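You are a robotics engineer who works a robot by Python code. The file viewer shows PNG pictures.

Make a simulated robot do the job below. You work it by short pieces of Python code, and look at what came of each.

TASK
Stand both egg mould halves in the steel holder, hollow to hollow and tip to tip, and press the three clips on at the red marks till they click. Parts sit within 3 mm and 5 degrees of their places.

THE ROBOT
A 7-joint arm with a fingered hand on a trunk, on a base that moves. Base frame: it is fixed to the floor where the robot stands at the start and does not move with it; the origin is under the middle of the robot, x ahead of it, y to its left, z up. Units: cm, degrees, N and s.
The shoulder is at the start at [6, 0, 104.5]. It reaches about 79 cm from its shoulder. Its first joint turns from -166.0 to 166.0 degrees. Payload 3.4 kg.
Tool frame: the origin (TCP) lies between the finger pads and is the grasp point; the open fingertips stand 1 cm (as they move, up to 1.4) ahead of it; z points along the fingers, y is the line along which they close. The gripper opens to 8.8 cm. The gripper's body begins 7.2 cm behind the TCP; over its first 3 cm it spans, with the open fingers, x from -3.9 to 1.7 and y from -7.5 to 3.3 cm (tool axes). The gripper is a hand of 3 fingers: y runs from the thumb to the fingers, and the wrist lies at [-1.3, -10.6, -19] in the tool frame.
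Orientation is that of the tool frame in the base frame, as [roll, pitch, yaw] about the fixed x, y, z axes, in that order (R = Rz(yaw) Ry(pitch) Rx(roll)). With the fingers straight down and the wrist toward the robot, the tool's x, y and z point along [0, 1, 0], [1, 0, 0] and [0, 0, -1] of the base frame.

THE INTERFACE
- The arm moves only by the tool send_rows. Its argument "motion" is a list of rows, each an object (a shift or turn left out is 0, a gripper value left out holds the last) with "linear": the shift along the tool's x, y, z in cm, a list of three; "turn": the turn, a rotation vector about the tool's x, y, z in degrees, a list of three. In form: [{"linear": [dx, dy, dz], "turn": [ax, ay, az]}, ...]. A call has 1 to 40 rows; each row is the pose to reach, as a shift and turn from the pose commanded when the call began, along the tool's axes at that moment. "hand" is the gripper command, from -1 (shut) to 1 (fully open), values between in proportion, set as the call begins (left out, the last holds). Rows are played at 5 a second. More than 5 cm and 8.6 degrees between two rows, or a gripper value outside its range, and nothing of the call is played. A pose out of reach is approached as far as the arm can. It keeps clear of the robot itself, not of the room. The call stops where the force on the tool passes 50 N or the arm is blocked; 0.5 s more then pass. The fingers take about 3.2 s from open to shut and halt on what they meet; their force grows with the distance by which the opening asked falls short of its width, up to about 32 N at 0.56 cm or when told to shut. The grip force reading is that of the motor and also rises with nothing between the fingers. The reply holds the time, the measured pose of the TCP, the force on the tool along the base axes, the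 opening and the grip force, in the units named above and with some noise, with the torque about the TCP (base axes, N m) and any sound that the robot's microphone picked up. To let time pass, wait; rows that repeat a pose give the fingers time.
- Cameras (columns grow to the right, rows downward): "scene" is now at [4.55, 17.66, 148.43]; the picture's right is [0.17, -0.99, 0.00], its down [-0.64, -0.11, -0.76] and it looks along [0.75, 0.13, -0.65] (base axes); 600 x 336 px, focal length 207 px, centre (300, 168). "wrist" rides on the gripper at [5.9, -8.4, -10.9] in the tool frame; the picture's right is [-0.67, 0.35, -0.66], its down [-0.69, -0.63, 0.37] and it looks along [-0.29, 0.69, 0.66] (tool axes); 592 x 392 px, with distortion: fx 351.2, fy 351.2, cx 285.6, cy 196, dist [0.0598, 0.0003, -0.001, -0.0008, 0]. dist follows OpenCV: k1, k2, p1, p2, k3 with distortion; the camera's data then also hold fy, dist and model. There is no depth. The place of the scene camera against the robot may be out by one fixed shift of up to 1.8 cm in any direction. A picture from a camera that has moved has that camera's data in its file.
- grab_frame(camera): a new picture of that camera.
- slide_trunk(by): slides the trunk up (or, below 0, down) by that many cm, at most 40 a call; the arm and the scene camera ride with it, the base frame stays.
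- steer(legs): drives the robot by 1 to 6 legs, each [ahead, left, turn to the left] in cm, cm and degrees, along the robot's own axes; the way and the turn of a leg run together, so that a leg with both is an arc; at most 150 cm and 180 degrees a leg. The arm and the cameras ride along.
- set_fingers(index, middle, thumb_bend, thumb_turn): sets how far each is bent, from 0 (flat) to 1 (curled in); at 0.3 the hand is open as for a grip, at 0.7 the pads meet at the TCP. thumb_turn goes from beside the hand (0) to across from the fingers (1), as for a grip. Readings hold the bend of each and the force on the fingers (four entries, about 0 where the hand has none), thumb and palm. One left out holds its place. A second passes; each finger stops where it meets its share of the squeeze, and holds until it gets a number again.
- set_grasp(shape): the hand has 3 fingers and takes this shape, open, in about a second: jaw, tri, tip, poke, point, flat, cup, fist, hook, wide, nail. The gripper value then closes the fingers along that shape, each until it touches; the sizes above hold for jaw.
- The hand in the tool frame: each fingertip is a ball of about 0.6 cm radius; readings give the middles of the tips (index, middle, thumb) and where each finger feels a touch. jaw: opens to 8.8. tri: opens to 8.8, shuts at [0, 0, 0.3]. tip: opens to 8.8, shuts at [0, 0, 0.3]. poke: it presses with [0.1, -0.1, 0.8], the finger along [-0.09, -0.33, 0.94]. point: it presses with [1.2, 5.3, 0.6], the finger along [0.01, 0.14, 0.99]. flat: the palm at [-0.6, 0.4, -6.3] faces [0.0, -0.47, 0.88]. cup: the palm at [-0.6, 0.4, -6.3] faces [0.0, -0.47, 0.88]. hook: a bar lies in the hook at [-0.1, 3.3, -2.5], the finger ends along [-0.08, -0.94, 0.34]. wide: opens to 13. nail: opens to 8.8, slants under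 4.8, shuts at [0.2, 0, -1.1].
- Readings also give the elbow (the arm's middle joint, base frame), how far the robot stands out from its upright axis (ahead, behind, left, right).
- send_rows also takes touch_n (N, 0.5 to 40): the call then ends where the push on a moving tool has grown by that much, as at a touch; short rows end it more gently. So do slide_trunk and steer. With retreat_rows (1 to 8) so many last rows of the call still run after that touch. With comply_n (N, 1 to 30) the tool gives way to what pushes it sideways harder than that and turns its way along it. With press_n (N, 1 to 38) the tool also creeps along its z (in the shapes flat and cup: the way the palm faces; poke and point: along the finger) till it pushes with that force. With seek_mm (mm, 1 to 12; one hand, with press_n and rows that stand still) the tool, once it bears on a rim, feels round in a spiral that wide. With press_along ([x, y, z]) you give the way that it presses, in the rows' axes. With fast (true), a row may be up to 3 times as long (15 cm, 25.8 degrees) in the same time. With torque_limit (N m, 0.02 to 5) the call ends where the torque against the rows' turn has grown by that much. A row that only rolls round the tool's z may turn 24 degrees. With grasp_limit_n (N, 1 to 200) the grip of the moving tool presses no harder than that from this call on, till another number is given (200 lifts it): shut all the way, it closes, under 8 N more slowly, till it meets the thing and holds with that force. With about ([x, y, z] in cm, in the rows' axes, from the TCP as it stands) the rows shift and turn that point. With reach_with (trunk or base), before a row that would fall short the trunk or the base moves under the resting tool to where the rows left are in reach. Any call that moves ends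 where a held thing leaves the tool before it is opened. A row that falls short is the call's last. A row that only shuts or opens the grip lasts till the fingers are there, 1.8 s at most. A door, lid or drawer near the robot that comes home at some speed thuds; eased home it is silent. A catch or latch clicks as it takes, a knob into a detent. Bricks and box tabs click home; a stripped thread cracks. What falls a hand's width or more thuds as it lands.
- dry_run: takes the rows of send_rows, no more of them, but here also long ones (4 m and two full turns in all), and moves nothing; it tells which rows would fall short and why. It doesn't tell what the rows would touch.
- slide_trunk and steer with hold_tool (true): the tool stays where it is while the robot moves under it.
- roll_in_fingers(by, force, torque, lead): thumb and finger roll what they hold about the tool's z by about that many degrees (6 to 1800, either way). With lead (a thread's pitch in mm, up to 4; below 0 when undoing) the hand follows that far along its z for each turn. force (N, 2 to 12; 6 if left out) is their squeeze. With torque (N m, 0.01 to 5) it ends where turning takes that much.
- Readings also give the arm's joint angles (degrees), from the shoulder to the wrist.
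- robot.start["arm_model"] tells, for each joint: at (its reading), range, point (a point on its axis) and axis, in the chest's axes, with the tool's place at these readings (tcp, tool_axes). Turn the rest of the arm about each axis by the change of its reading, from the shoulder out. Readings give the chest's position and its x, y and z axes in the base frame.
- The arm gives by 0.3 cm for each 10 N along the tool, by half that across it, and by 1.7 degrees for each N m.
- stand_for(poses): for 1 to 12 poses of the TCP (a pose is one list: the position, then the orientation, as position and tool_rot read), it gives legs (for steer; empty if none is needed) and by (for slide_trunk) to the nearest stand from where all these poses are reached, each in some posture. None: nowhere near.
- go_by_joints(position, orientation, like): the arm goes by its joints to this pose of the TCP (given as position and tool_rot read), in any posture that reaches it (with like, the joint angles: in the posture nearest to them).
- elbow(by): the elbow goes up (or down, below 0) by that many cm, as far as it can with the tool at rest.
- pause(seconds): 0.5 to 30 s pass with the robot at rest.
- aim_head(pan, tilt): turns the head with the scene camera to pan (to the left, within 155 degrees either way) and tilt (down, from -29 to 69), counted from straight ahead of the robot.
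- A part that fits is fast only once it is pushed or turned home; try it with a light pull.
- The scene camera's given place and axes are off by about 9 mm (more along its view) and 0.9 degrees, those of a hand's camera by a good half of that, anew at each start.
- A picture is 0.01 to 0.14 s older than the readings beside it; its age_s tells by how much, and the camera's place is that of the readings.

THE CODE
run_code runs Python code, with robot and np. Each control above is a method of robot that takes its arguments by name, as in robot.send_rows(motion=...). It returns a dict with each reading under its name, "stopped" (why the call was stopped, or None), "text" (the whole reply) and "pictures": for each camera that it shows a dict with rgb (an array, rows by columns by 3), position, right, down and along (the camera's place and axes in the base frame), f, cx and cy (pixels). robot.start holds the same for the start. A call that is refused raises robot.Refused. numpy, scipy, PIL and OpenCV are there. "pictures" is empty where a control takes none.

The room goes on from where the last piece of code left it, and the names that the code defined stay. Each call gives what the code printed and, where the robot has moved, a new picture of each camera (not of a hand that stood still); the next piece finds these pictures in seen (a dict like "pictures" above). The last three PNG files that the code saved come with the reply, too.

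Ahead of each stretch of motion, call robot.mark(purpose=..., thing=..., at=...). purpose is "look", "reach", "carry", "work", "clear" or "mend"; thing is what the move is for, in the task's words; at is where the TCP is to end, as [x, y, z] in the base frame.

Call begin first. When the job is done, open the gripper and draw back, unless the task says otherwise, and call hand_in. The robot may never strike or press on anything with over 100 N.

Request:
begin()

```text
The code runs in /workdir/runs/start0.
clock: 0.0
position: [43.7, -16.15, 118.39]
tool_rot: [-180.0, 0.0, 89.9]
ft_force: [-0.7, 0.2, 0.9]
wrist_torque: [0.01, 0.02, 0.01]
grip_width: 8.76
grip_force: 0.0
shape: jaw
bend: [0.3, 0.3, 0.3, 0.97]
finger forces: [0.1, 0.0, 0.0, 0.1, 0.1, 0.1]
fingertips: [[0.5, 4.86, 0.22], [-0.96, 5.01, 0.31], [0.05, -4.99, 0.11]]
joint angles: [26.9, -3.9, -5.5, 87.8, 20.5, 65.1, -36.0]
elbow: [7.36, -0.91, 130.54]
trunk travel left (down, up): [-51.8, 7.2]
robot x, y, heading: [0.11, 0.03, 0.2]
stands out: [50.0, 24.5, 24.8, 23.7]
chest position: [0.05, 0.06, 104.49]
chest axes: [[1.0, 0.0, 0.0005], [0.0, 1.0, -0.0003], [-0.0005, 0.0003, 1.0]]
head pan, tilt: [9.7, 40.7]
at 0 s; pictures: scene, wrist
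```

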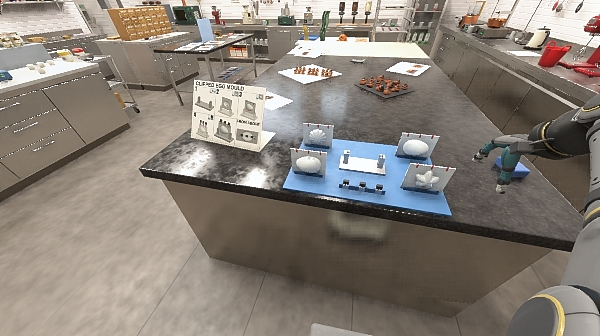

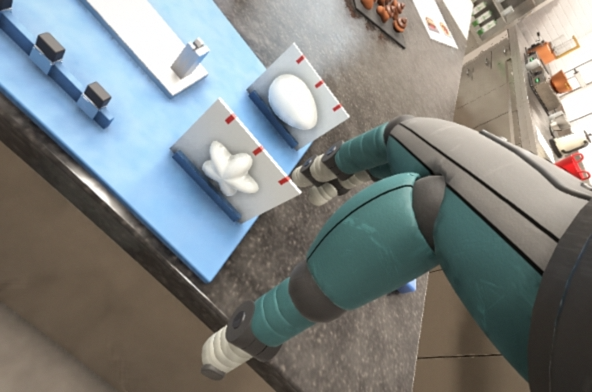

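```python
from PIL import Image
import cv2, json
print(robot.start.keys())
for k,v in robot.start.items():
    if k not in('pictures','text'): print(k,v)
P=robot.start['pictures']
for c in P:
    print(c,{k:v for k,v in P[c].items() if k!='rgb'})
def crop(p,box,s,name):
    im=Image.fromarray(p['rgb']).crop(box)
    im=im.resize((im.width*s,im.height*s),Image.BICUBIC); im.save(name)
crop(P['scene'],(270,110,470,230),6,'a.png')
crop(P['scene'],(180,70,290,160),9,'b.png')
crop(P['wrist'],(0,0,360,300),3,'c.png')
```

```text
dict_keys(['stopped', 'text', 'clock', 'position', 'tool_rot', 'ft_force', 'wrist_torque', 'grip_width', 'grip_force', 'shape', 'bend', 'finger forces', 'fingertips', 'joint angles', 'elbow', 'trunk travel left (down, up)', 'robot x, y, heading', 'stands out', 'chest position', 'chest axes', 'head pan, tilt', 'pictures', 'arm_model'])
stopped None
clock 0.0
position [43.7, -16.15, 118.39]
tool_rot [-180.0, 0.0, 89.9]
ft_force [-0.7, 0.2, 0.9]
wrist_torque [0.01, 0.02, 0.01]
grip_width 8.76
grip_force 0.0
shape jaw
bend [0.3, 0.3, 0.3, 0.97]
finger forces [0.1, 0.0, 0.0, 0.1, 0.1, 0.1]
fingertips [[0.5, 4.86, 0.22], [-0.96, 5.01, 0.31], [0.05, -4.99, 0.11]]
joint angles [26.9, -3.9, -5.5, 87.8, 20.5, 65.1, -36.0]
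elbow [7.36, -0.91, 130.54]
trunk travel left (down, up) [-51.8, 7.2]
robot x, y, heading [0.11, 0.03, 0.2]
stands out [50.0, 24.5, 24.8, 23.7]
chest position [0.05, 0.06, 104.49]
chest axes [[1.0, 0.0, 0.0005], [0.0, 1.0, -0.0003], [-0.0005, 0.0003, 1.0]]
head pan, tilt [9.7, 40.7]
arm_model {'at': [26.92, -3.87, -5.48, 87.84, 20.48, 65.08, -36.02], 'range': [[-164.0, 164.0], [-84.0, 118.0], [-147.0, 147.0], [2.0, 147.0], [-164.0, 164.0], [-115.0, 115.0], [-172.0, 172.0]], 'point': [[6.05, -0.03, -15.32], [6.05, -0.03, 0.03], [5.59, 0.2, 7.83], [7.39, -1.08, 26.24], [15.42, -6.21, 30.68], [33.15, -17.47, 32.88], [37.36, -17.47, 27.29]], 'axis': [[-0.0005, 0.0003, -1.0], [0.4528, 0.8916, 0.0001], [-0.0597, 0.0302, 0.9978], [0.5357, 0.8444, 0.0064], [0.8394, -0.5334, 0.1042], [0.4699, 0.8087, 0.354], [0.6014, 0.0003, -0.799]], 'slides': [False, False, False, False, False, False, False], 'tcp': [43.73, -16.2, 13.9], 'tool_axes': [[0.0, 1.0, 0.0004], [1.0, 0.0, -0.0006], [-0.0006, 0.0004, -1.0]]}
scene {'position': array([  4.55,  17.66, 148.43]), 'right': array([ 1.682e-01, -9.858e-01,  4.000e-04]), 'down': array([-0.6428, -0.11  , -0.7581]), 'along': array([ 0.7473,  0.1272, -0.6522]), 'f': 206.9, 'cx': 300.0, 'cy': 168.0, 'age_s': 0.05}
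wrist {'position': array([ 35.23, -10.21, 129.29]), 'right': array([ 0.3472, -0.6694,  0.6567]), 'down': array([-0.6297, -0.6854, -0.3657]), 'along': array([ 0.6949, -0.2865, -0.6596]), 'f': 351.2, 'cx': 285.6, 'cy': 196.0, 'fy': 351.2, 'dist': array([ 0.0598,  0.0003, -0.001 , -0.0008,  0.    ]), 'model': 'radial', 'age_s': 0.023}
at 0 s; pictures: a.png, b.png, c.png
```

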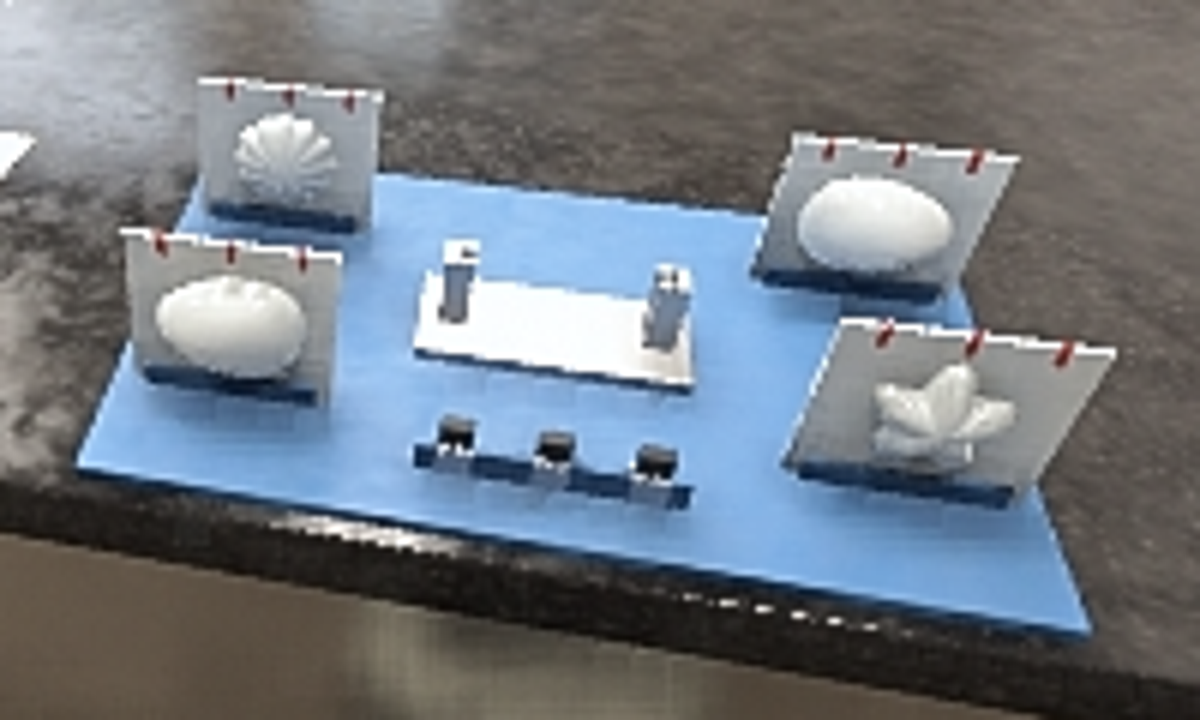

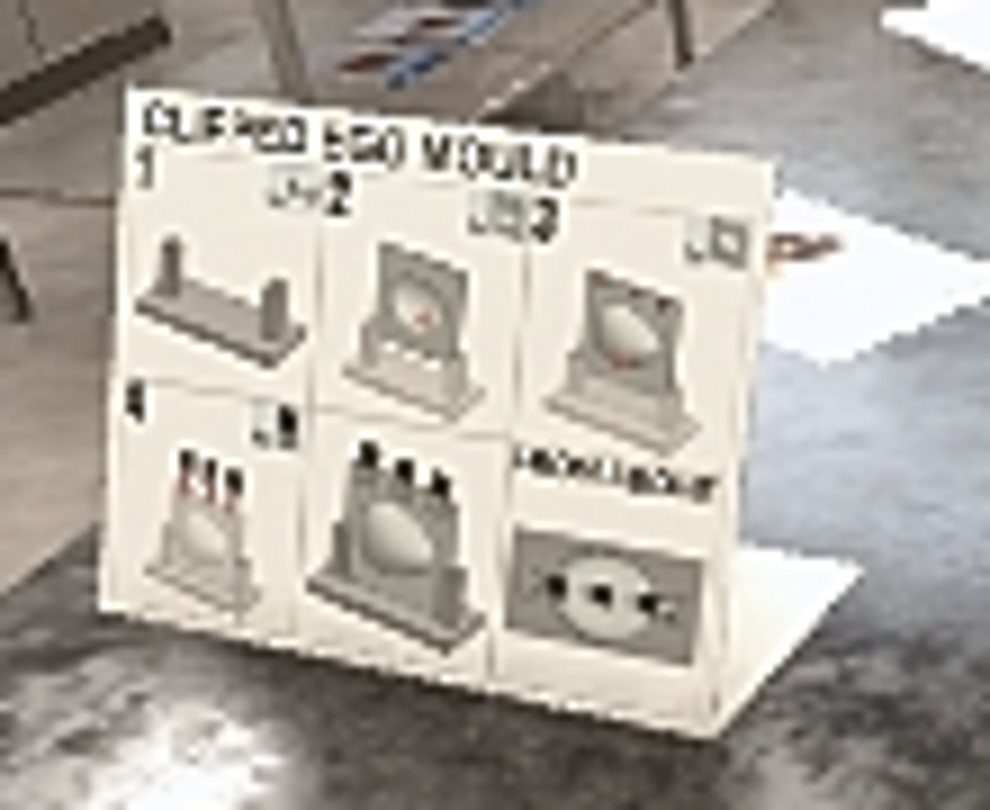

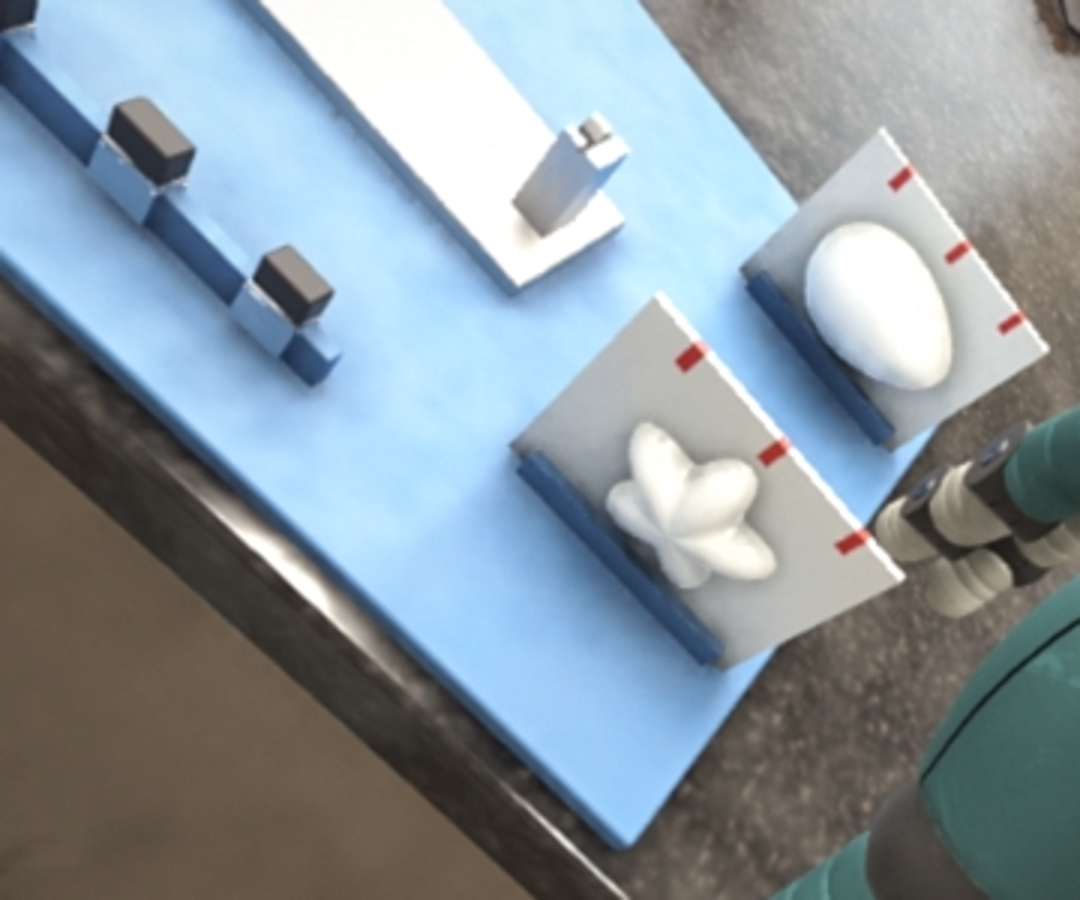

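```python
from scipy.spatial.transform import Rotation as Rot
def grab(cam,n=6):
    fr=[robot.grab_frame(camera=cam) for i in range(n)]
    ps=[f['pictures'][cam] for f in fr]
    p=dict(ps[-1]); p['rgb']=np.clip(np.mean([q['rgb'].astype(float) for q in ps],0)+.5,0,255).astype(np.uint8)
    for k in('position','right','down','along'): p[k]=np.mean([q[k] for q in ps],0)
    return p
def Kd(p):
    K=np.array([[p['f'],0,p['cx']],[0,p.get('fy',p['f']),p['cy']],[0,0,1.]]); return K,np.array(p.get('dist',np.zeros(5)),float)
def Rc(p): return np.array([p['right'],p['down'],p['along']])
def ray(p,uv):
    K,d=Kd(p); x=cv2.undistortPoints(np.array([[uv]],float),K,d)[0,0]
    v=Rc(p).T@np.array([x[0],x[1],1]); return np.array(p['position'],float),v/np.linalg.norm(v)
def proj(p,X):
    K,d=Kd(p); X=np.atleast_2d(np.array(X,float)); Xc=(X-p['position'])@Rc(p).T
    return cv2.projectPoints(Xc,np.zeros(3),np.zeros(3),K,d)[0][:,0]
def tri(obs):
    A=np.zeros((3,3));b=np.zeros(3)
    for p,uv in obs:
        o,v=ray(p,uv);M=np.eye(3)-np.outer(v,v);A+=M;b+=M@o
    X=np.linalg.solve(A,b)
    return X,[np.round(proj(p,X)[0]-uv,1).tolist() for p,uv in obs]
def onz(p,uv,z):
    o,v=ray(p,uv);return o+v*(z-o[2])/v[2]
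def onx(p,uv,x):
    o,v=ray(p,uv);return o+v*(x-o[0])/v[0]
from PIL import ImageDraw
def zoom(p,box,s,name,pts=None,grid=10,gain=None):
    a=p['rgb']
    if gain is not None: a=np.clip((a.astype(float)-gain[0])*255/(gain[1]-gain[0]),0,255).astype(np.uint8)
    im=Image.fromarray(a).crop(box); im=im.resize((im.width*s,im.height*s),Image.BICUBIC)
    d=ImageDraw.Draw(im)
    # coordinates: pixel index u has centre at (u+0.5)
    if grid:
        for u in range((box[0]//grid+1)*grid,box[2],grid):
            x=(u+.5-box[0])*s; d.line([(x,0),(x,8)],fill=(255,255,0)); d.text((x+2,8),str(u),fill=(255,255,0))
        for v in range((box[1]//grid+1)*grid,box[3],grid):
            y=(v+.5-box[1])*s; d.line([(0,y),(8,y)],fill=(255,255,0)); d.text((10,y-5),str(v),fill=(255,255,0))
    if pts is not None:
        for u,v in pts:
            x=(u+.5-box[0])*s;y=(v+.5-box[1])*s; d.ellipse([x-2,y-2,x+2,y+2],fill=(0,255,0))
    im.save(name)
S0=grab('scene',10);W0=grab('wrist',10)
print(S0['position'],W0['position'])
zoom(S0,(280,115,370,185),12,'a.png')
zoom(S0,(370,125,460,205),12,'b.png')
zoom(W0,(160,30,360,230),5,'c.png')
```

```text
[  4.55  17.66 148.43] [ 35.23 -10.21 129.29]
at 0 s; pictures: a.png, b.png, c.png
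```

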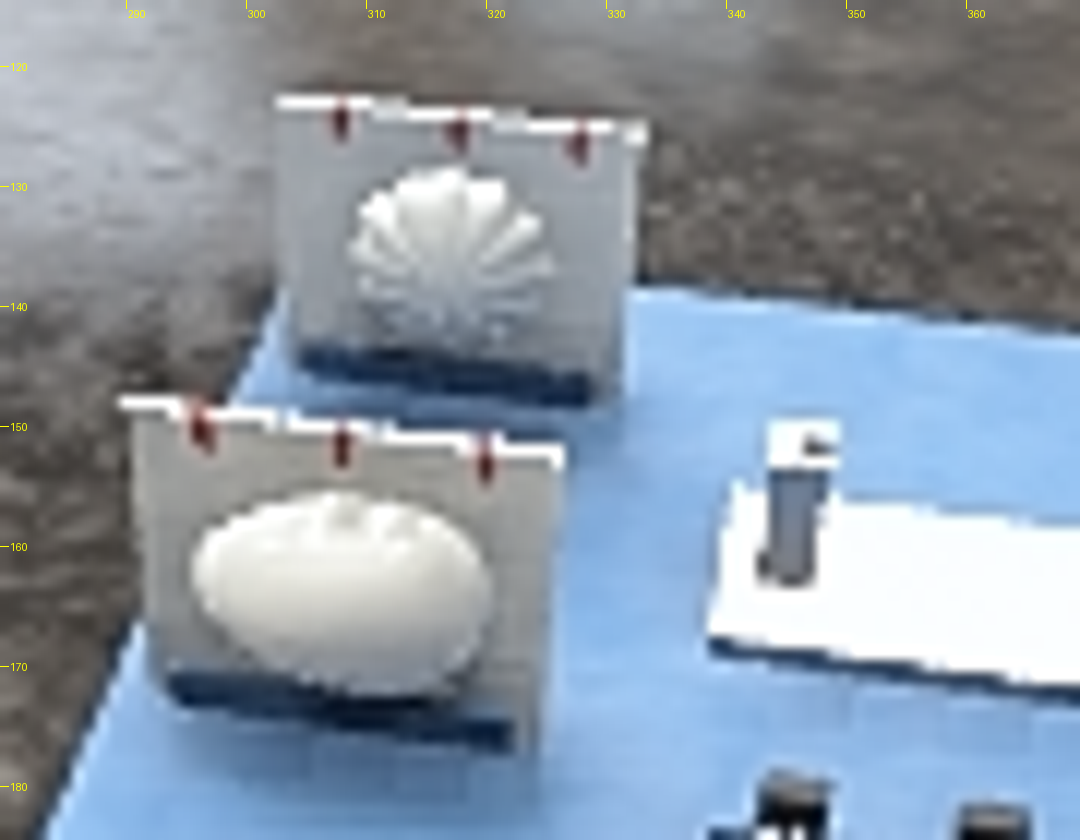

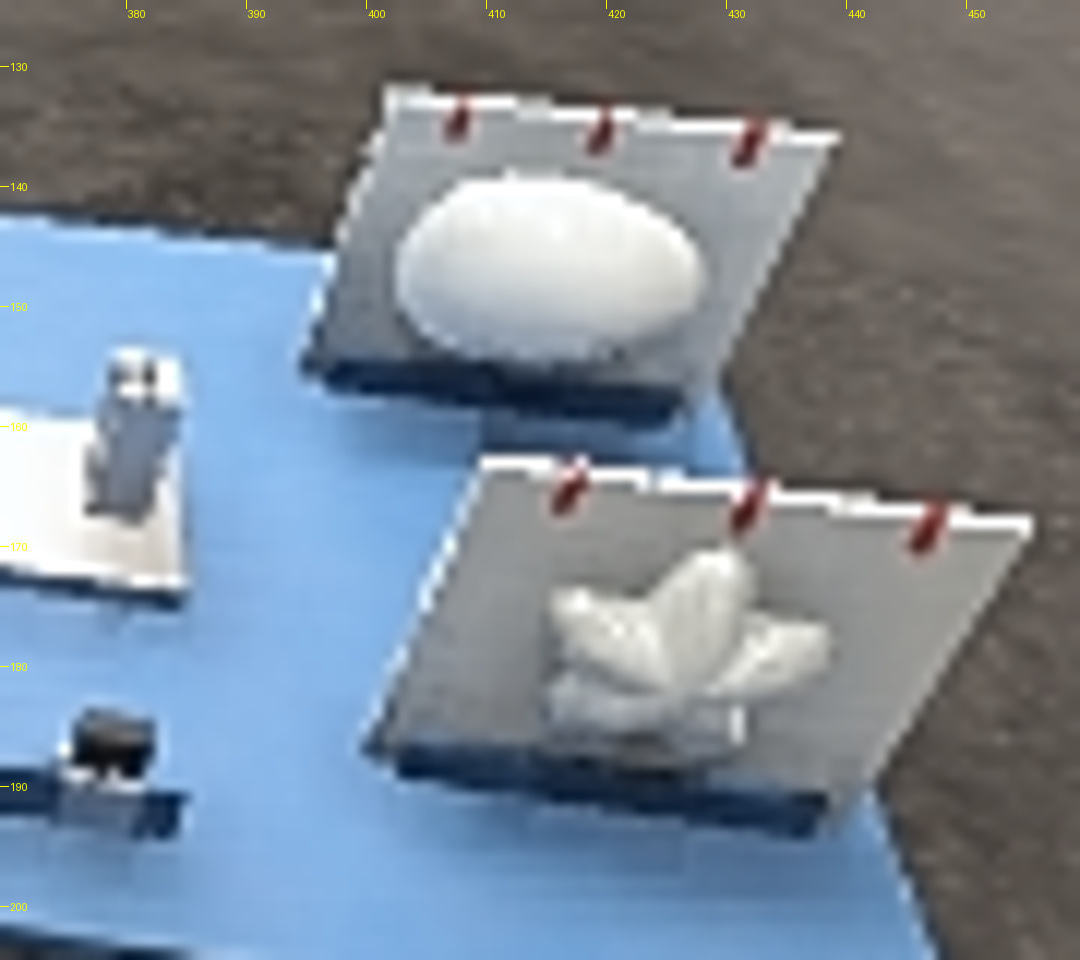

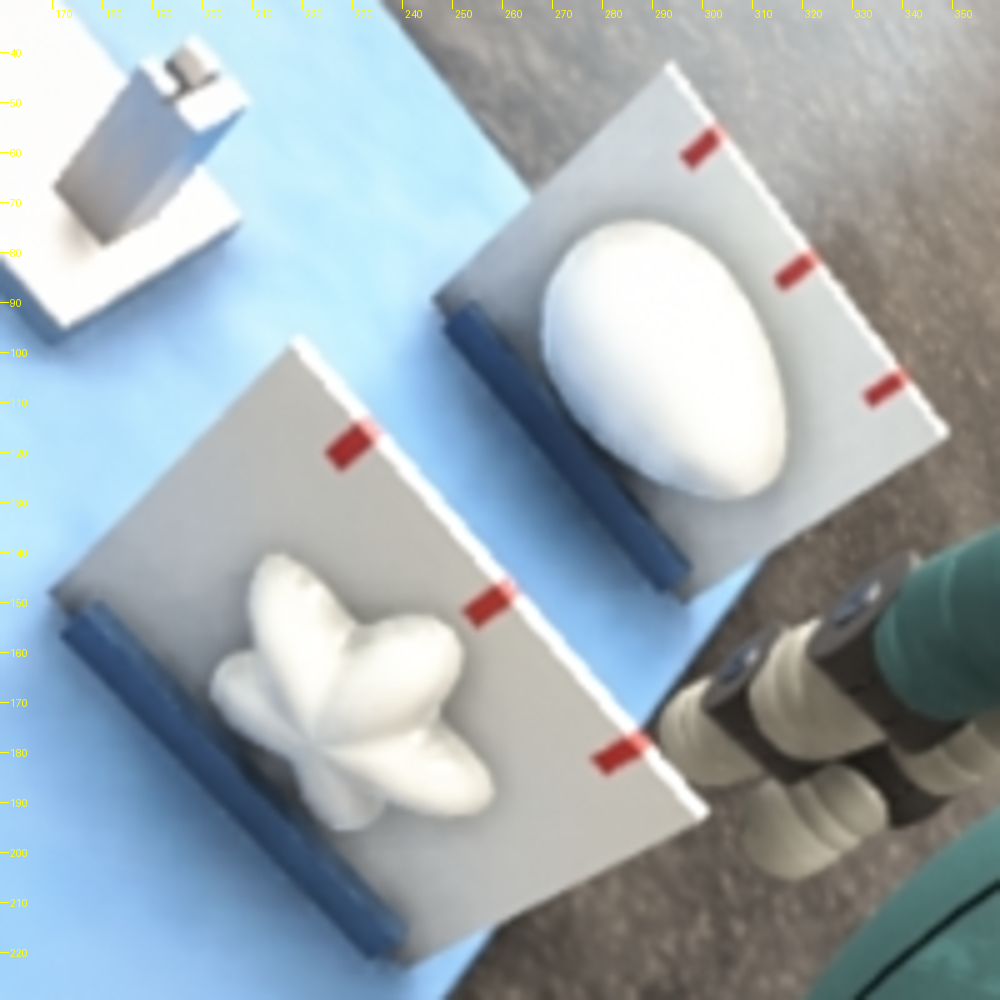

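```python
np.set_printoptions(precision=2,suppress=True)
pairs={'B_tl':((401.8,132.6),(293.7,42.2)),'B_tr':((439.3,136),(349,116)),
'B_bl':((394.8,155.3),(246,89.4)),'B_br':((428,158.6),(296.5,150)),
'S_tl':((409.8,163),(219,97.6)),'S_tr':((455.5,168.2),(301,192)),
'S_bl':((399.7,187.2),(169.4,148)),'S_br':((440,192.7),(240.5,223)),
'holder_fr':((385,173.3),(172.4,95.3)),
'mat_fr':((451.3,214.5),(208,282)),
'clipR':((379,184.5),(98,91))}
for k,(a,b) in pairs.items(): print(k,*tri([(S0,a),(W0,b)]))
```

```text
B_tl [ 82.46 -10.43 105.44] [[0.2, -0.6], [-1.7, 1.2]]
B_tr [ 78.28 -22.24 107.35] [[0.0, 0.0], [0.0, -0.0]]
B_bl [ 81.38 -10.51  94.94] [[0.1, -0.7], [-1.3, 1.5]]
B_br [ 77.73 -21.98  97.25] [[0.0, -0.3], [-0.5, 0.6]]
S_tl [ 63.09  -9.22 105.29] [[-0.0, -0.9], [-1.9, 2.6]]
S_tr [ 59.73 -20.91 107.52] [[-0.2, -0.9], [-1.4, 2.6]]
S_bl [63.12 -9.28 94.01] [[-0.4, -1.3], [-1.7, 3.7]]
S_br [ 60.68 -21.36  95.91] [[-0.9, -1.4], [-1.0, 4.3]]
holder_fr [69.28 -4.87 94.59] [[-0.1, -1.0], [-1.6, 2.6]]
mat_fr [ 52.84 -22.6   94.41] [[-1.9, -1.7], [0.1, 6.5]]
clipR [59.91 -0.92 97.03] [[-0.2, -1.0], [-1.7, 3.3]]
at 0 s; pictures: none, as the robot has not moved
```

```python
for z in (93,94,95):
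    print('z',z)
    for k,(a,b) in pairs.items():
        zz=z+(11.2 if '_t' in k else 1 if 'holder' in k else 4 if 'clip' in k else 0)
        print(k,onz(S0,a,zz),onz(W0,b,zz))
zoom(S0,(325,140,400,205),14,'a.png')
zoom(W0,(0,0,130,140),8,'b.png')
zoom(W0,(140,20,230,110),11,'c.png')
```

```text
z 93
B_tl [ 84.16 -11.05 104.2 ] [ 85.54 -10.49 104.2 ]
B_tr [ 83.96 -25.31 104.2 ] [ 84.45 -23.96 104.2 ]
B_bl [ 83.63 -11.43  93.  ] [ 84.51 -10.51  93.  ]
B_br [ 83.59 -25.22  93.  ] [ 83.59 -23.56  93.  ]
S_tl [ 64.03  -9.79 104.2 ] [ 64.85  -9.11 104.2 ]
S_tr [ 63.72 -23.94 104.2 ] [ 63.95 -22.54 104.2 ]
S_bl [63.54 -9.81 93.  ] [64.52 -9.07 93.  ]
S_br [ 63.11 -23.63  93.  ] [ 63.53 -22.12  93.  ]
holder_fr [69.39 -5.09 94.  ] [70.41 -4.64 94.  ]
mat_fr [ 53.48 -24.03  93.  ] [ 54.15 -22.67  93.  ]
clipR [59.43 -0.96 97.  ] [60.38 -0.73 97.  ]
z 94
B_tl [ 82.36 -10.4  105.2 ] [ 83.53 -10.48 105.2 ]
B_tr [ 82.17 -24.34 105.2 ] [ 82.49 -23.42 105.2 ]
B_bl [ 82.2 -10.9  94. ] [ 83.15 -10.5   94.  ]
B_br [ 82.17 -24.44  94.  ] [ 82.25 -23.2   94.  ]
S_tl [ 62.68  -9.17 105.2 ] [ 63.67  -9.15 105.2 ]
S_tr [ 62.38 -23.   105.2 ] [ 62.8  -22.05 105.2 ]
S_bl [62.47 -9.32 94.  ] [63.71 -9.1  94.  ]
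S_br [ 62.05 -22.88  94.  ] [ 62.75 -21.79  94.  ]
holder_fr [68.2  -4.67 95.  ] [69.41 -4.8  95.  ]
mat_fr [ 52.6  -23.27  94.  ] [ 53.63 -22.32  94.  ]
clipR [58.36 -0.6  98.  ] [59.6  -1.02 98.  ]
z 95
B_tl [ 80.56  -9.75 106.2 ] [ 81.53 -10.47 106.2 ]
B_tr [ 80.37 -23.37 106.2 ] [ 80.52 -22.87 106.2 ]
B_bl [ 80.78 -10.38  95.  ] [ 81.79 -10.49  95.  ]
B_br [ 80.74 -23.67  95.  ] [ 80.92 -22.83  95.  ]
S_tl [ 61.34  -8.55 106.2 ] [ 62.49  -9.2  106.2 ]
S_tr [ 61.05 -22.06 106.2 ] [ 61.66 -21.56 106.2 ]
S_bl [61.41 -8.82 95.  ] [62.91 -9.13 95.  ]
S_br [ 61.   -22.14  95.  ] [ 61.97 -21.46  95.  ]
holder_fr [67.01 -4.25 96.  ] [68.41 -4.96 96.  ]
mat_fr [ 51.71 -22.52  95.  ] [ 53.11 -21.98  95.  ]
clipR [57.29 -0.24 99.  ] [58.82 -1.32 99.  ]
at 0 s; pictures: a.png, b.png, c.png
```

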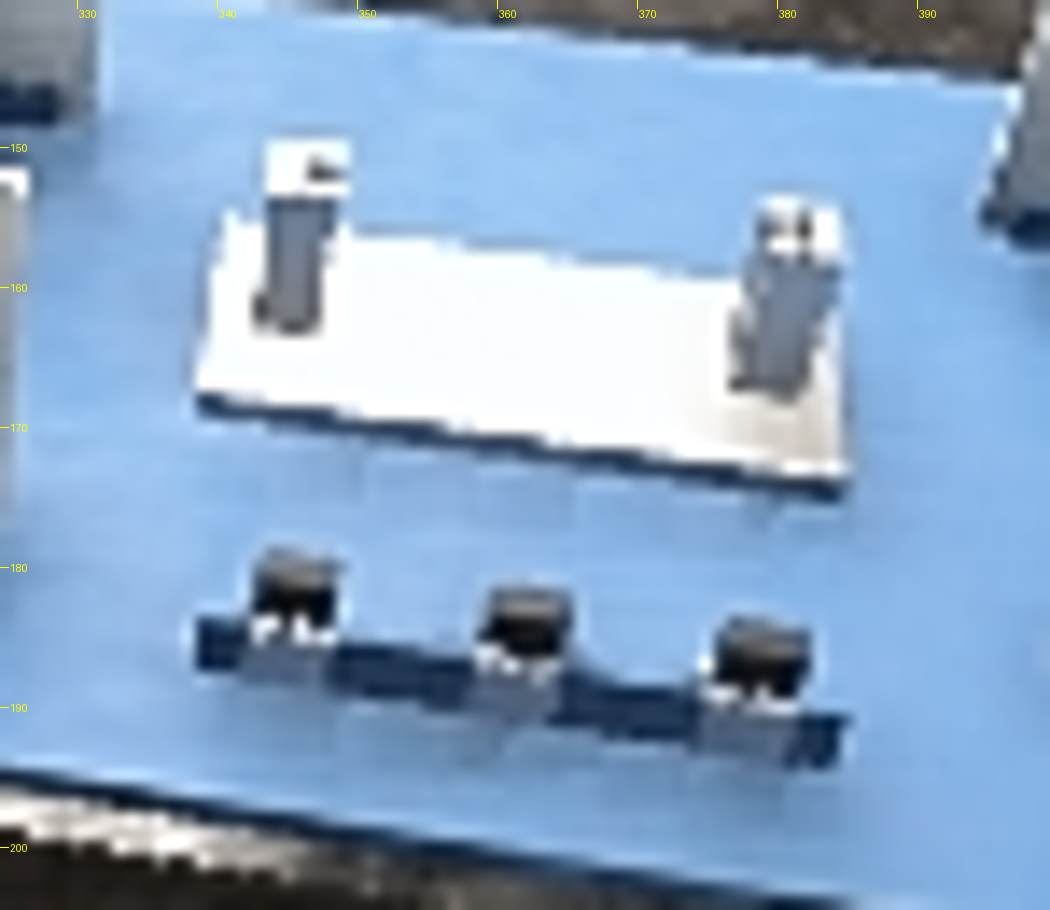

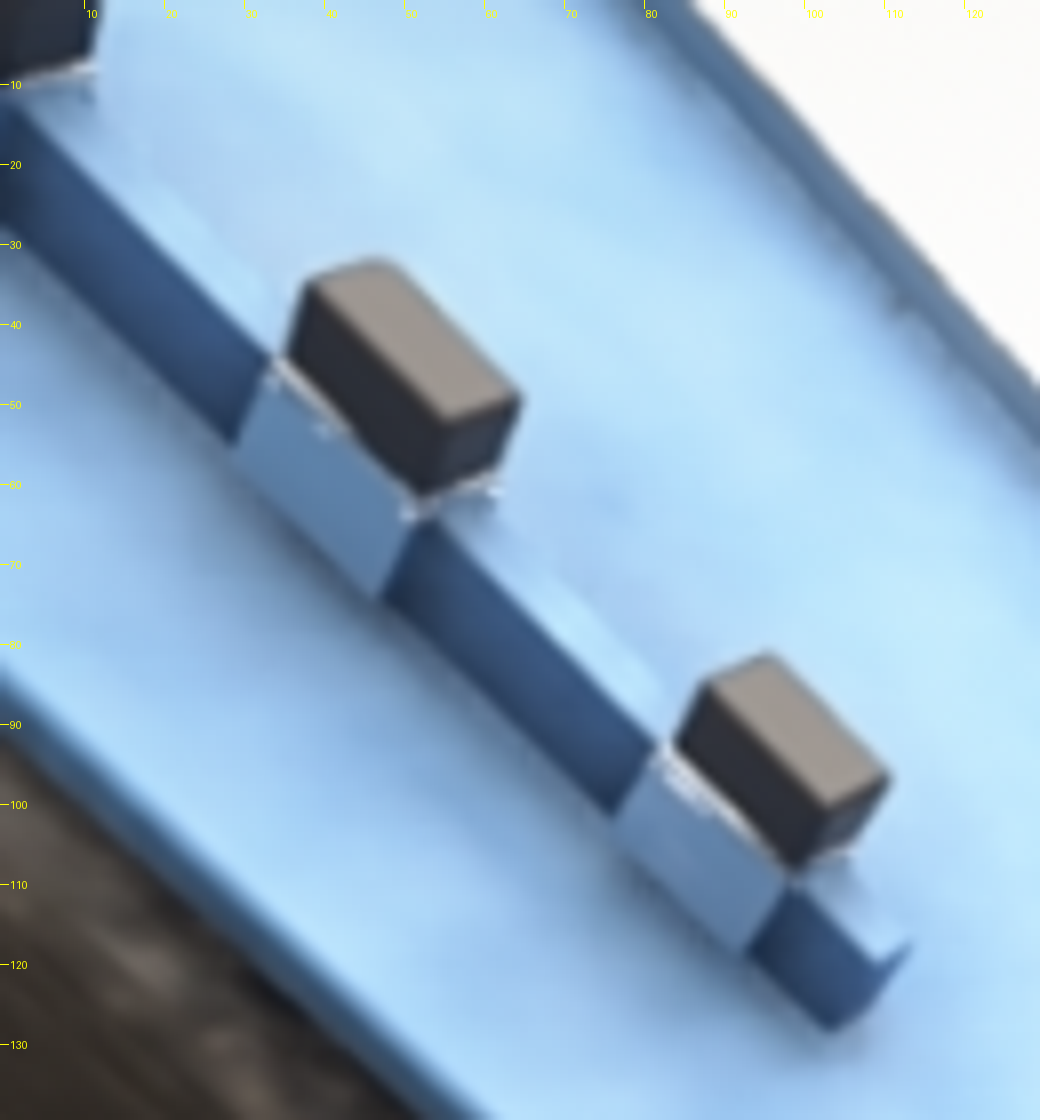

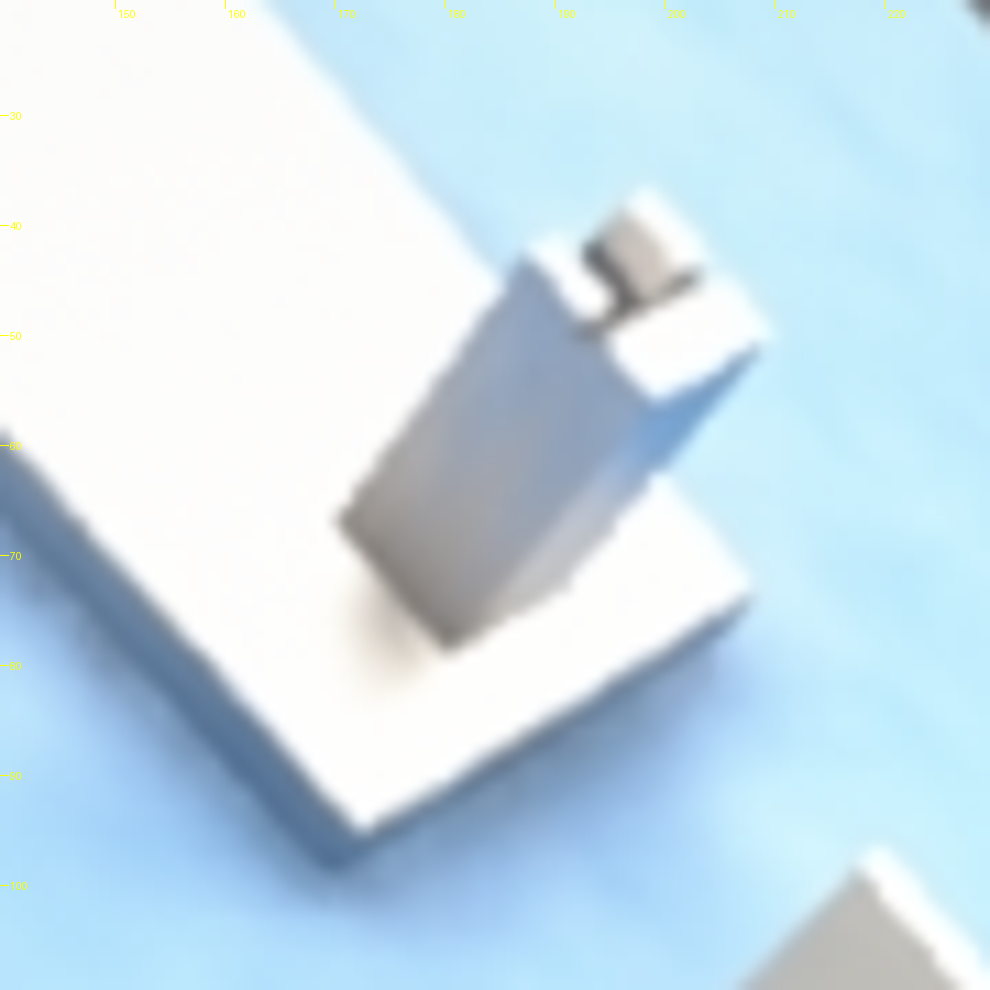

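```python
print('floor edge',onz(S0,(210,257),0),onz(S0,(455,317),0))
print('top edge',onz(S0,(140,168),94),onz(S0,(573,241),94),onz(S0,(432,62),94),onz(S0,(530,165),94))
for z in(15,25,35):print('base front',onz(S0,(313,323),z),onz(S0,(390,335),z))
print('A',onz(S0,(289.6,148),105.7),onz(S0,(326.5,152.2),105.7),onz(S0,(292,172.5),94.5),onz(S0,(324,177),94.5))
print('shell',onz(S0,(302.7,123),105.7),onz(S0,(333.3,125.3),105.7))
print('posts',onz(S0,(346.5,151.5),100.5),onz(S0,(381.5,156),100.5))
print('card',onz(S0,(192,138),94),onz(S0,(259,152),94),onz(S0,(275,133),94))
AM=robot.start['arm_model']
q_at=np.array(AM['at']);PT=np.array(AM['point']);AX=np.array(AM['axis']);AX/=np.linalg.norm(AX,axis=1)[:,None];RG=np.array(AM['range'])
def fk(q,all=False):
    R=np.eye(3);t=np.zeros(3);pts=[]
    for i in range(7):
        pts.append(R@PT[i]+t)
        Ri=Rot.from_rotvec(AX[i]*np.radians(q[i]-q_at[i])).as_matrix()
        t=R@(PT[i]-Ri@PT[i])+t;R=R@Ri
    p=R@np.array(AM['tcp'])+t;Rt=R@np.array(AM['tool_axes']).T
    return (p,Rt,np.array(pts)) if all else (p,Rt)
print(fk(np.zeros(7),True))
zoom(S0,(0,0,600,336),2,'a.png',grid=50)
```

```text
floor edge [64.87 94.83  0.  ] [ 55.4  -67.91   0.  ]
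top edge [56.04 91.86 94.  ] [ 48.52 -54.13  94.  ] [249.06 -74.32  94.  ] [ 84.7  -64.49  94.  ]
base front [34.77 15.78 15.  ] [ 36.39 -23.55  15.  ]
base front [32.5  15.93 25.  ] [ 34.01 -20.47  25.  ]
base front [30.24 16.07 35.  ] [ 31.62 -17.38  35.  ]
A [ 63.67  31.49 105.7 ] [ 63.36  18.33 105.7 ] [63.17 30.8  94.5 ] [62.71 18.29 94.5 ]
shell [ 82.53  29.78 105.7 ] [ 82.74  16.9  105.7 ]
posts [ 72.3   10.73 100.5 ] [ 71.62  -2.42 100.5 ]
card [80.07 83.65 94.  ] [74.57 48.01 94.  ] [91.36 45.18 94.  ]
(array([ 9.06,  1.21, 78.65]), array([[ 0. , -0.8,  0.6],
       [ 1. , -0. , -0. ],
       [ 0. ,  0.6,  0.8]]), array([[  6.05,  -0.03, -15.32],
       [  6.05,  -0.03,   0.03],
       [  6.06,  -0.04,   7.85],
       [  9.5 ,  -0.04,  26.07],
       [  6.08,  -0.05,  36.01],
       [  6.09,  -0.05,  57.13],
       [  6.09,  -0.05,  64.13]]))
at 0 s; pictures: a.png
```

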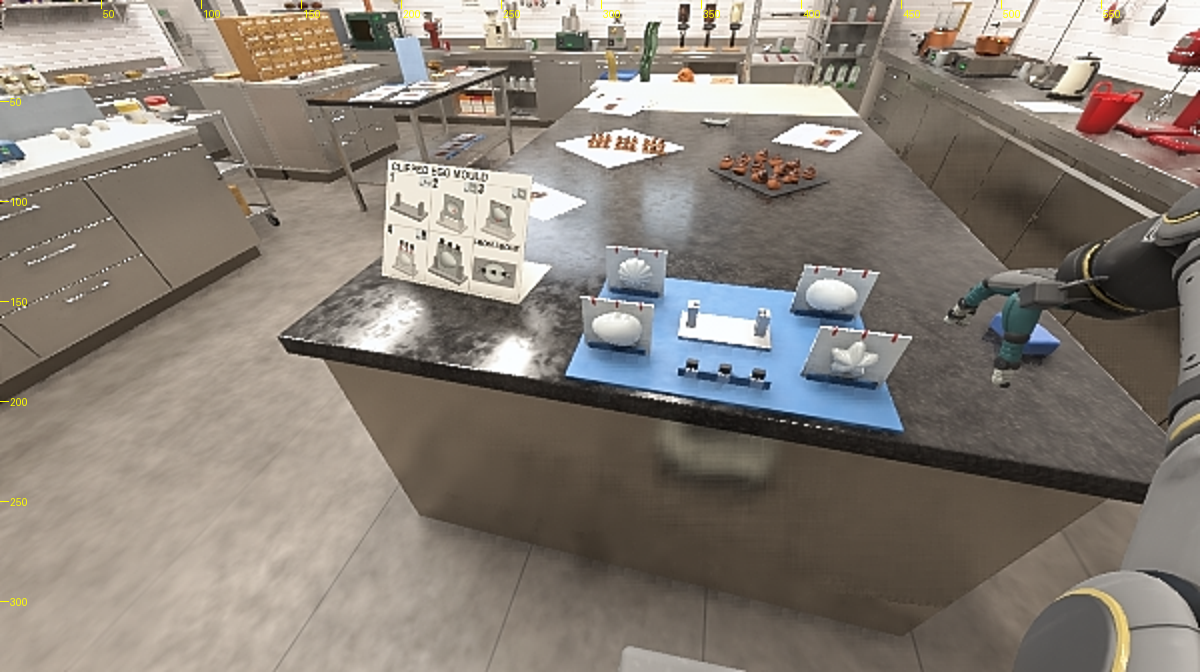

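```python
from scipy.optimize import least_squares
def Rz(a): return Rot.from_euler('z',a,degrees=True).as_matrix()
def Ry(a): return Rot.from_euler('y',a,degrees=True).as_matrix()
def Rx(a): return Rot.from_euler('x',a,degrees=True).as_matrix()
R0=np.array([[0,1,0],[1,0,0],[0,0,-1.]])
def Rtool(yaw,phi=0,th=0): return Rz(yaw)@R0@Ry(phi)@Rx(th)
mid=RG.mean(1);hr=(RG[:,1]-RG[:,0])/2
def ik(p,R,chest,q0,head=0,w=0.02,wq=0):
    H=Rz(head);pl=H.T@(np.array(p)-chest);Rl=H.T@R
    def f(q):
        a,b=fk(q); return np.r_[a-pl,20*Rot.from_matrix(b@Rl.T).as_rotvec(),w*((q-mid)/hr)**5,wq*(q-q0)]
    s=least_squares(f,np.clip(q0,RG[:,0]+1,RG[:,1]-1),bounds=(RG[:,0],RG[:,1]),max_nfev=60)
    return s.x,np.linalg.norm(s.fun[:6])
print(Rtool(176,-30))
for bx in (12,16,20):
  for by in (0,):
    for phi in (0,-20,-30,-45):
        ch=np.array([bx,by,111.5])
        q,e=ik([64.5,24,105],Rtool(176,phi),ch,np.array([10,40,-30,50,-20,100,-120.]))
        q2,e2=ik([72.5,4,106],Rtool(-4,phi),ch,q_at)
        print(bx,by,phi,q.round(),round(e,2),q2.round(),round(e2,2))
    print('B',ik([83,-17,105],Rtool(-4),ch,q_at),ik([83,-17,112],Rtool(-4),ch,q_at))
```

```text
[[-0.06 -1.    0.03]
 [-0.86  0.07  0.5 ]
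 [-0.5   0.   -0.87]]
12 0 0 [ -18.   66.   23.   22.    0.  115. -143.] 4.53 [  0.  25.   6.  88. -15.  31.  19.] 0.0
12 0 -20 [ -12.   71.   37.   17.    0.  115. -150.] 2.25 [ -6.  28.   9.  84. -46.  44.  38.] 0.0
12 0 -30 [  -9.   74.   43.   15.    1.  115. -155.] 1.29 [-11.  31.   8.  82. -56.  51.  41.] 0.0
12 0 -45 [  -6.   76.   38.   14.   16.  114. -163.] 0.13 [-17.  37.   5.  78. -67.  61.  43.] 0.0
B (array([ 17.47,  70.28,  -2.71,  13.81,  12.33,  58.85, -16.24]), np.float64(0.604071952595271)) (array([ 17.6 ,  63.9 ,  -1.46,  13.81,  10.51,  62.44, -14.84]), np.float64(1.8830040771222685))
16 0 0 [ -17.   62.   25.   31.    0.  115. -140.] 2.24 [  1.  16.   7. 100. -16.  28.  21.] 0.0
16 0 -20 [  -8.   65.   41.   31.    0.  112. -148.] 0.0 [ -8.  20.   7.  96. -47.  41.  42.] 0.0
16 0 -30 [   4.   64.   55.   44.   -3.  104. -151.] 0.0 [-14.  23.   5.  94. -56.  48.  46.] 0.0
16 0 -45 [  14.   65.   60.   55.    2.   95. -161.] 0.0 [-20.  29.   3.  91. -67.  60.  48.] 0.0
B (array([ 18.77,  49.57,  -0.86,  50.02,  13.71,  45.14, -21.73]), np.float64(1.6812443800297064e-06)) (array([ 20.2 ,  51.83,   3.11,  33.27,   7.64,  59.19, -16.87]), np.float64(1.5053264480382403e-05))
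20 0 0 [ -16.   58.   29.   39.    0.  115. -137.] 0.12 [ -8.   8.  -3. 111. -13.  25.  19.] 0.0
20 0 -20 [  -2.   50.   36.   59.    9.  100. -151.] 0.0 [-20.  12.  -5. 107. -46.  38.  44.] 0.0
20 0 -30 [  10.   51.   49.   66.    6.   94. -155.] 0.0 [-17.  15.   3. 105. -57.  47.  50.] 0.0
20 0 -45 [  22.   57.   61.   73.    6.   87. -163.] 0.0 [-22.  22.   4. 102. -68.  60.  53.] 0.0
B (array([ 20.01,  38.18,  -1.09,  68.95,  17.28,  38.25, -26.94]), np.float64(6.814352316038508e-07)) (array([ 20.76,  36.46,   0.12,  58.78,  13.01,  49.65, -22.  ]), np.float64(3.0904132107253075e-06))
at 0 s; pictures: none, as the robot has not moved
```

```python
def show(r,keys=('stopped','clock','position','tool_rot','ft_force','wrist_torque','grip_width','grip_force','finger forces','fingertips','joint angles','chest position','robot x, y, heading')):
    print('; '.join(f'{k}: {r[k]}' for k in keys if k in r))
    extra=[k for k in r if k not in robot.start]
    for k in extra: print('  EXTRA',k,r[k])
robot.mark(purpose='reach',thing='near left egg mould half',at=[64,24,105])
r=robot.slide_trunk(by=6.5);show(r)
robot.mark(purpose='look',thing='mat with the mould halves and the room ahead of the base',at=r['position'])
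r=robot.aim_head(pan=-10,tilt=54);show(r)
S1=grab('scene',8);W1=grab('wrist',8)
zoom(S1,(0,0,600,336),2,'a.png',grid=50)
```

```text
stopped: None; clock: 1.4; position: [43.55, -16.14, 124.96]; tool_rot: [-180.0, 0.0, 89.9]; ft_force: [0.0, -0.5, 0.6]; wrist_torque: [0.0, 0.02, -0.01]; grip_width: 8.76; grip_force: 0.1; finger forces: [0.1, 0.0, 0.1, 0.0, 0.0, 0.1]; fingertips: [[0.5, 4.86, 0.22], [-0.96, 5.01, 0.31], [0.05, -4.99, 0.11]]; joint angles: [28.0, -4.0, -4.5, 88.1, 20.6, 65.0, -36.2]; chest position: [-0.01, 0.03, 111.02]; robot x, y, heading: [0.11, 0.03, 0.2]
stopped: None; clock: 2.6; position: [43.55, -16.16, 124.99]; tool_rot: [-180.0, 0.0, 89.9]; ft_force: [-1.0, 0.2, 0.7]; wrist_torque: [-0.03, 0.0, -0.02]; grip_width: 8.76; grip_force: 0.1; finger forces: [0.1, 0.0, 0.0, 0.1, 0.1, 0.1]; fingertips: [[0.5, 4.86, 0.22], [-0.96, 5.01, 0.31], [0.05, -4.99, 0.11]]; joint angles: [28.0, -4.0, -4.5, 88.0, 20.6, 65.0, -36.1]; chest position: [-0.01, 0.03, 111.02]; robot x, y, heading: [0.11, 0.03, 0.2]
at 3 s; pictures: scene, wrist, a.png
```

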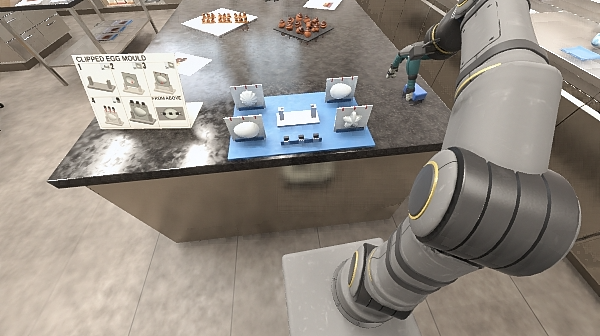

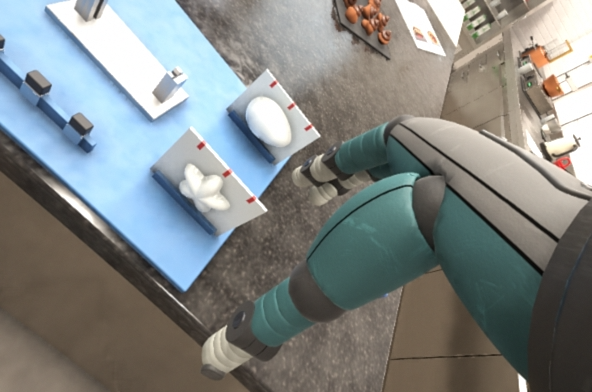

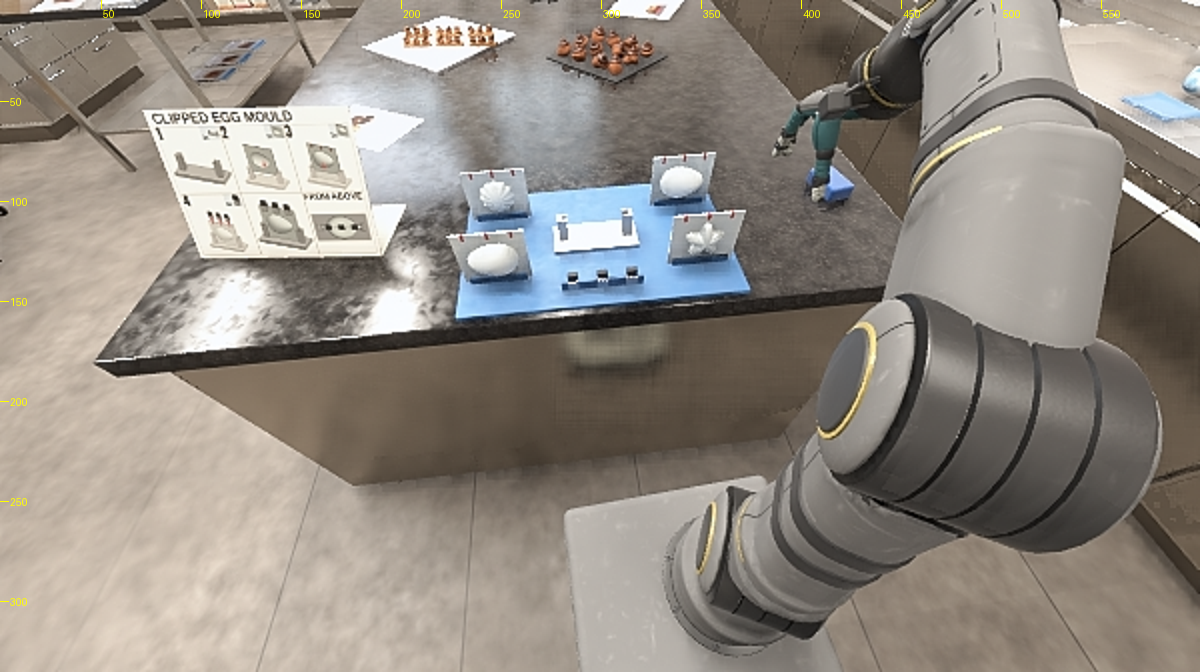

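```python
print({k:v for k,v in S1.items() if k!='rgb'})
for z in(30,60,75,80,85,90):print('trunk',z,onz(S1,(283,256),z),onz(S1,(382,238),z))
print('floor edge',onz(S1,(177,243),0),onz(S1,(393,218),0))
print('top edge',onz(S1,(48,180),94),onz(S1,(440,143),94))
zoom(S1,(65,45,205,135),8,'a.png',grid=0)
zoom(W1,(0,0,200,160),6,'b.png')
zoom(W1,(140,60,330,250),6,'c.png')
```

```text
{'position': array([  2.91,  14.26, 152.66]), 'right': array([-0.17, -0.98,  0.  ]), 'down': array([-0.8 ,  0.14, -0.59]), 'along': array([ 0.58, -0.1 , -0.81]), 'f': 206.9, 'cx': 300.0, 'cy': 168.0, 'age_s': 0.02}
trunk 30 [32.62 18.67 30.  ] [ 32.46 -39.98  30.  ]
trunk 60 [25.35 17.59 60.  ] [ 25.23 -26.71  60.  ]
trunk 75 [21.72 17.05 75.  ] [ 21.62 -20.08  75.  ]
trunk 80 [20.51 16.87 80.  ] [ 20.41 -17.87  80.  ]
trunk 85 [19.3  16.69 85.  ] [ 19.21 -15.66  85.  ]
trunk 90 [18.08 16.51 90.  ] [ 18.   -13.45  90.  ]
floor edge [61.96 94.03  0.  ] [ 52.76 -67.88   0.  ]
top edge [54.84 91.23 94.  ] [ 47.46 -48.32  94.  ]
at 3 s; pictures: a.png, b.png, c.png
```

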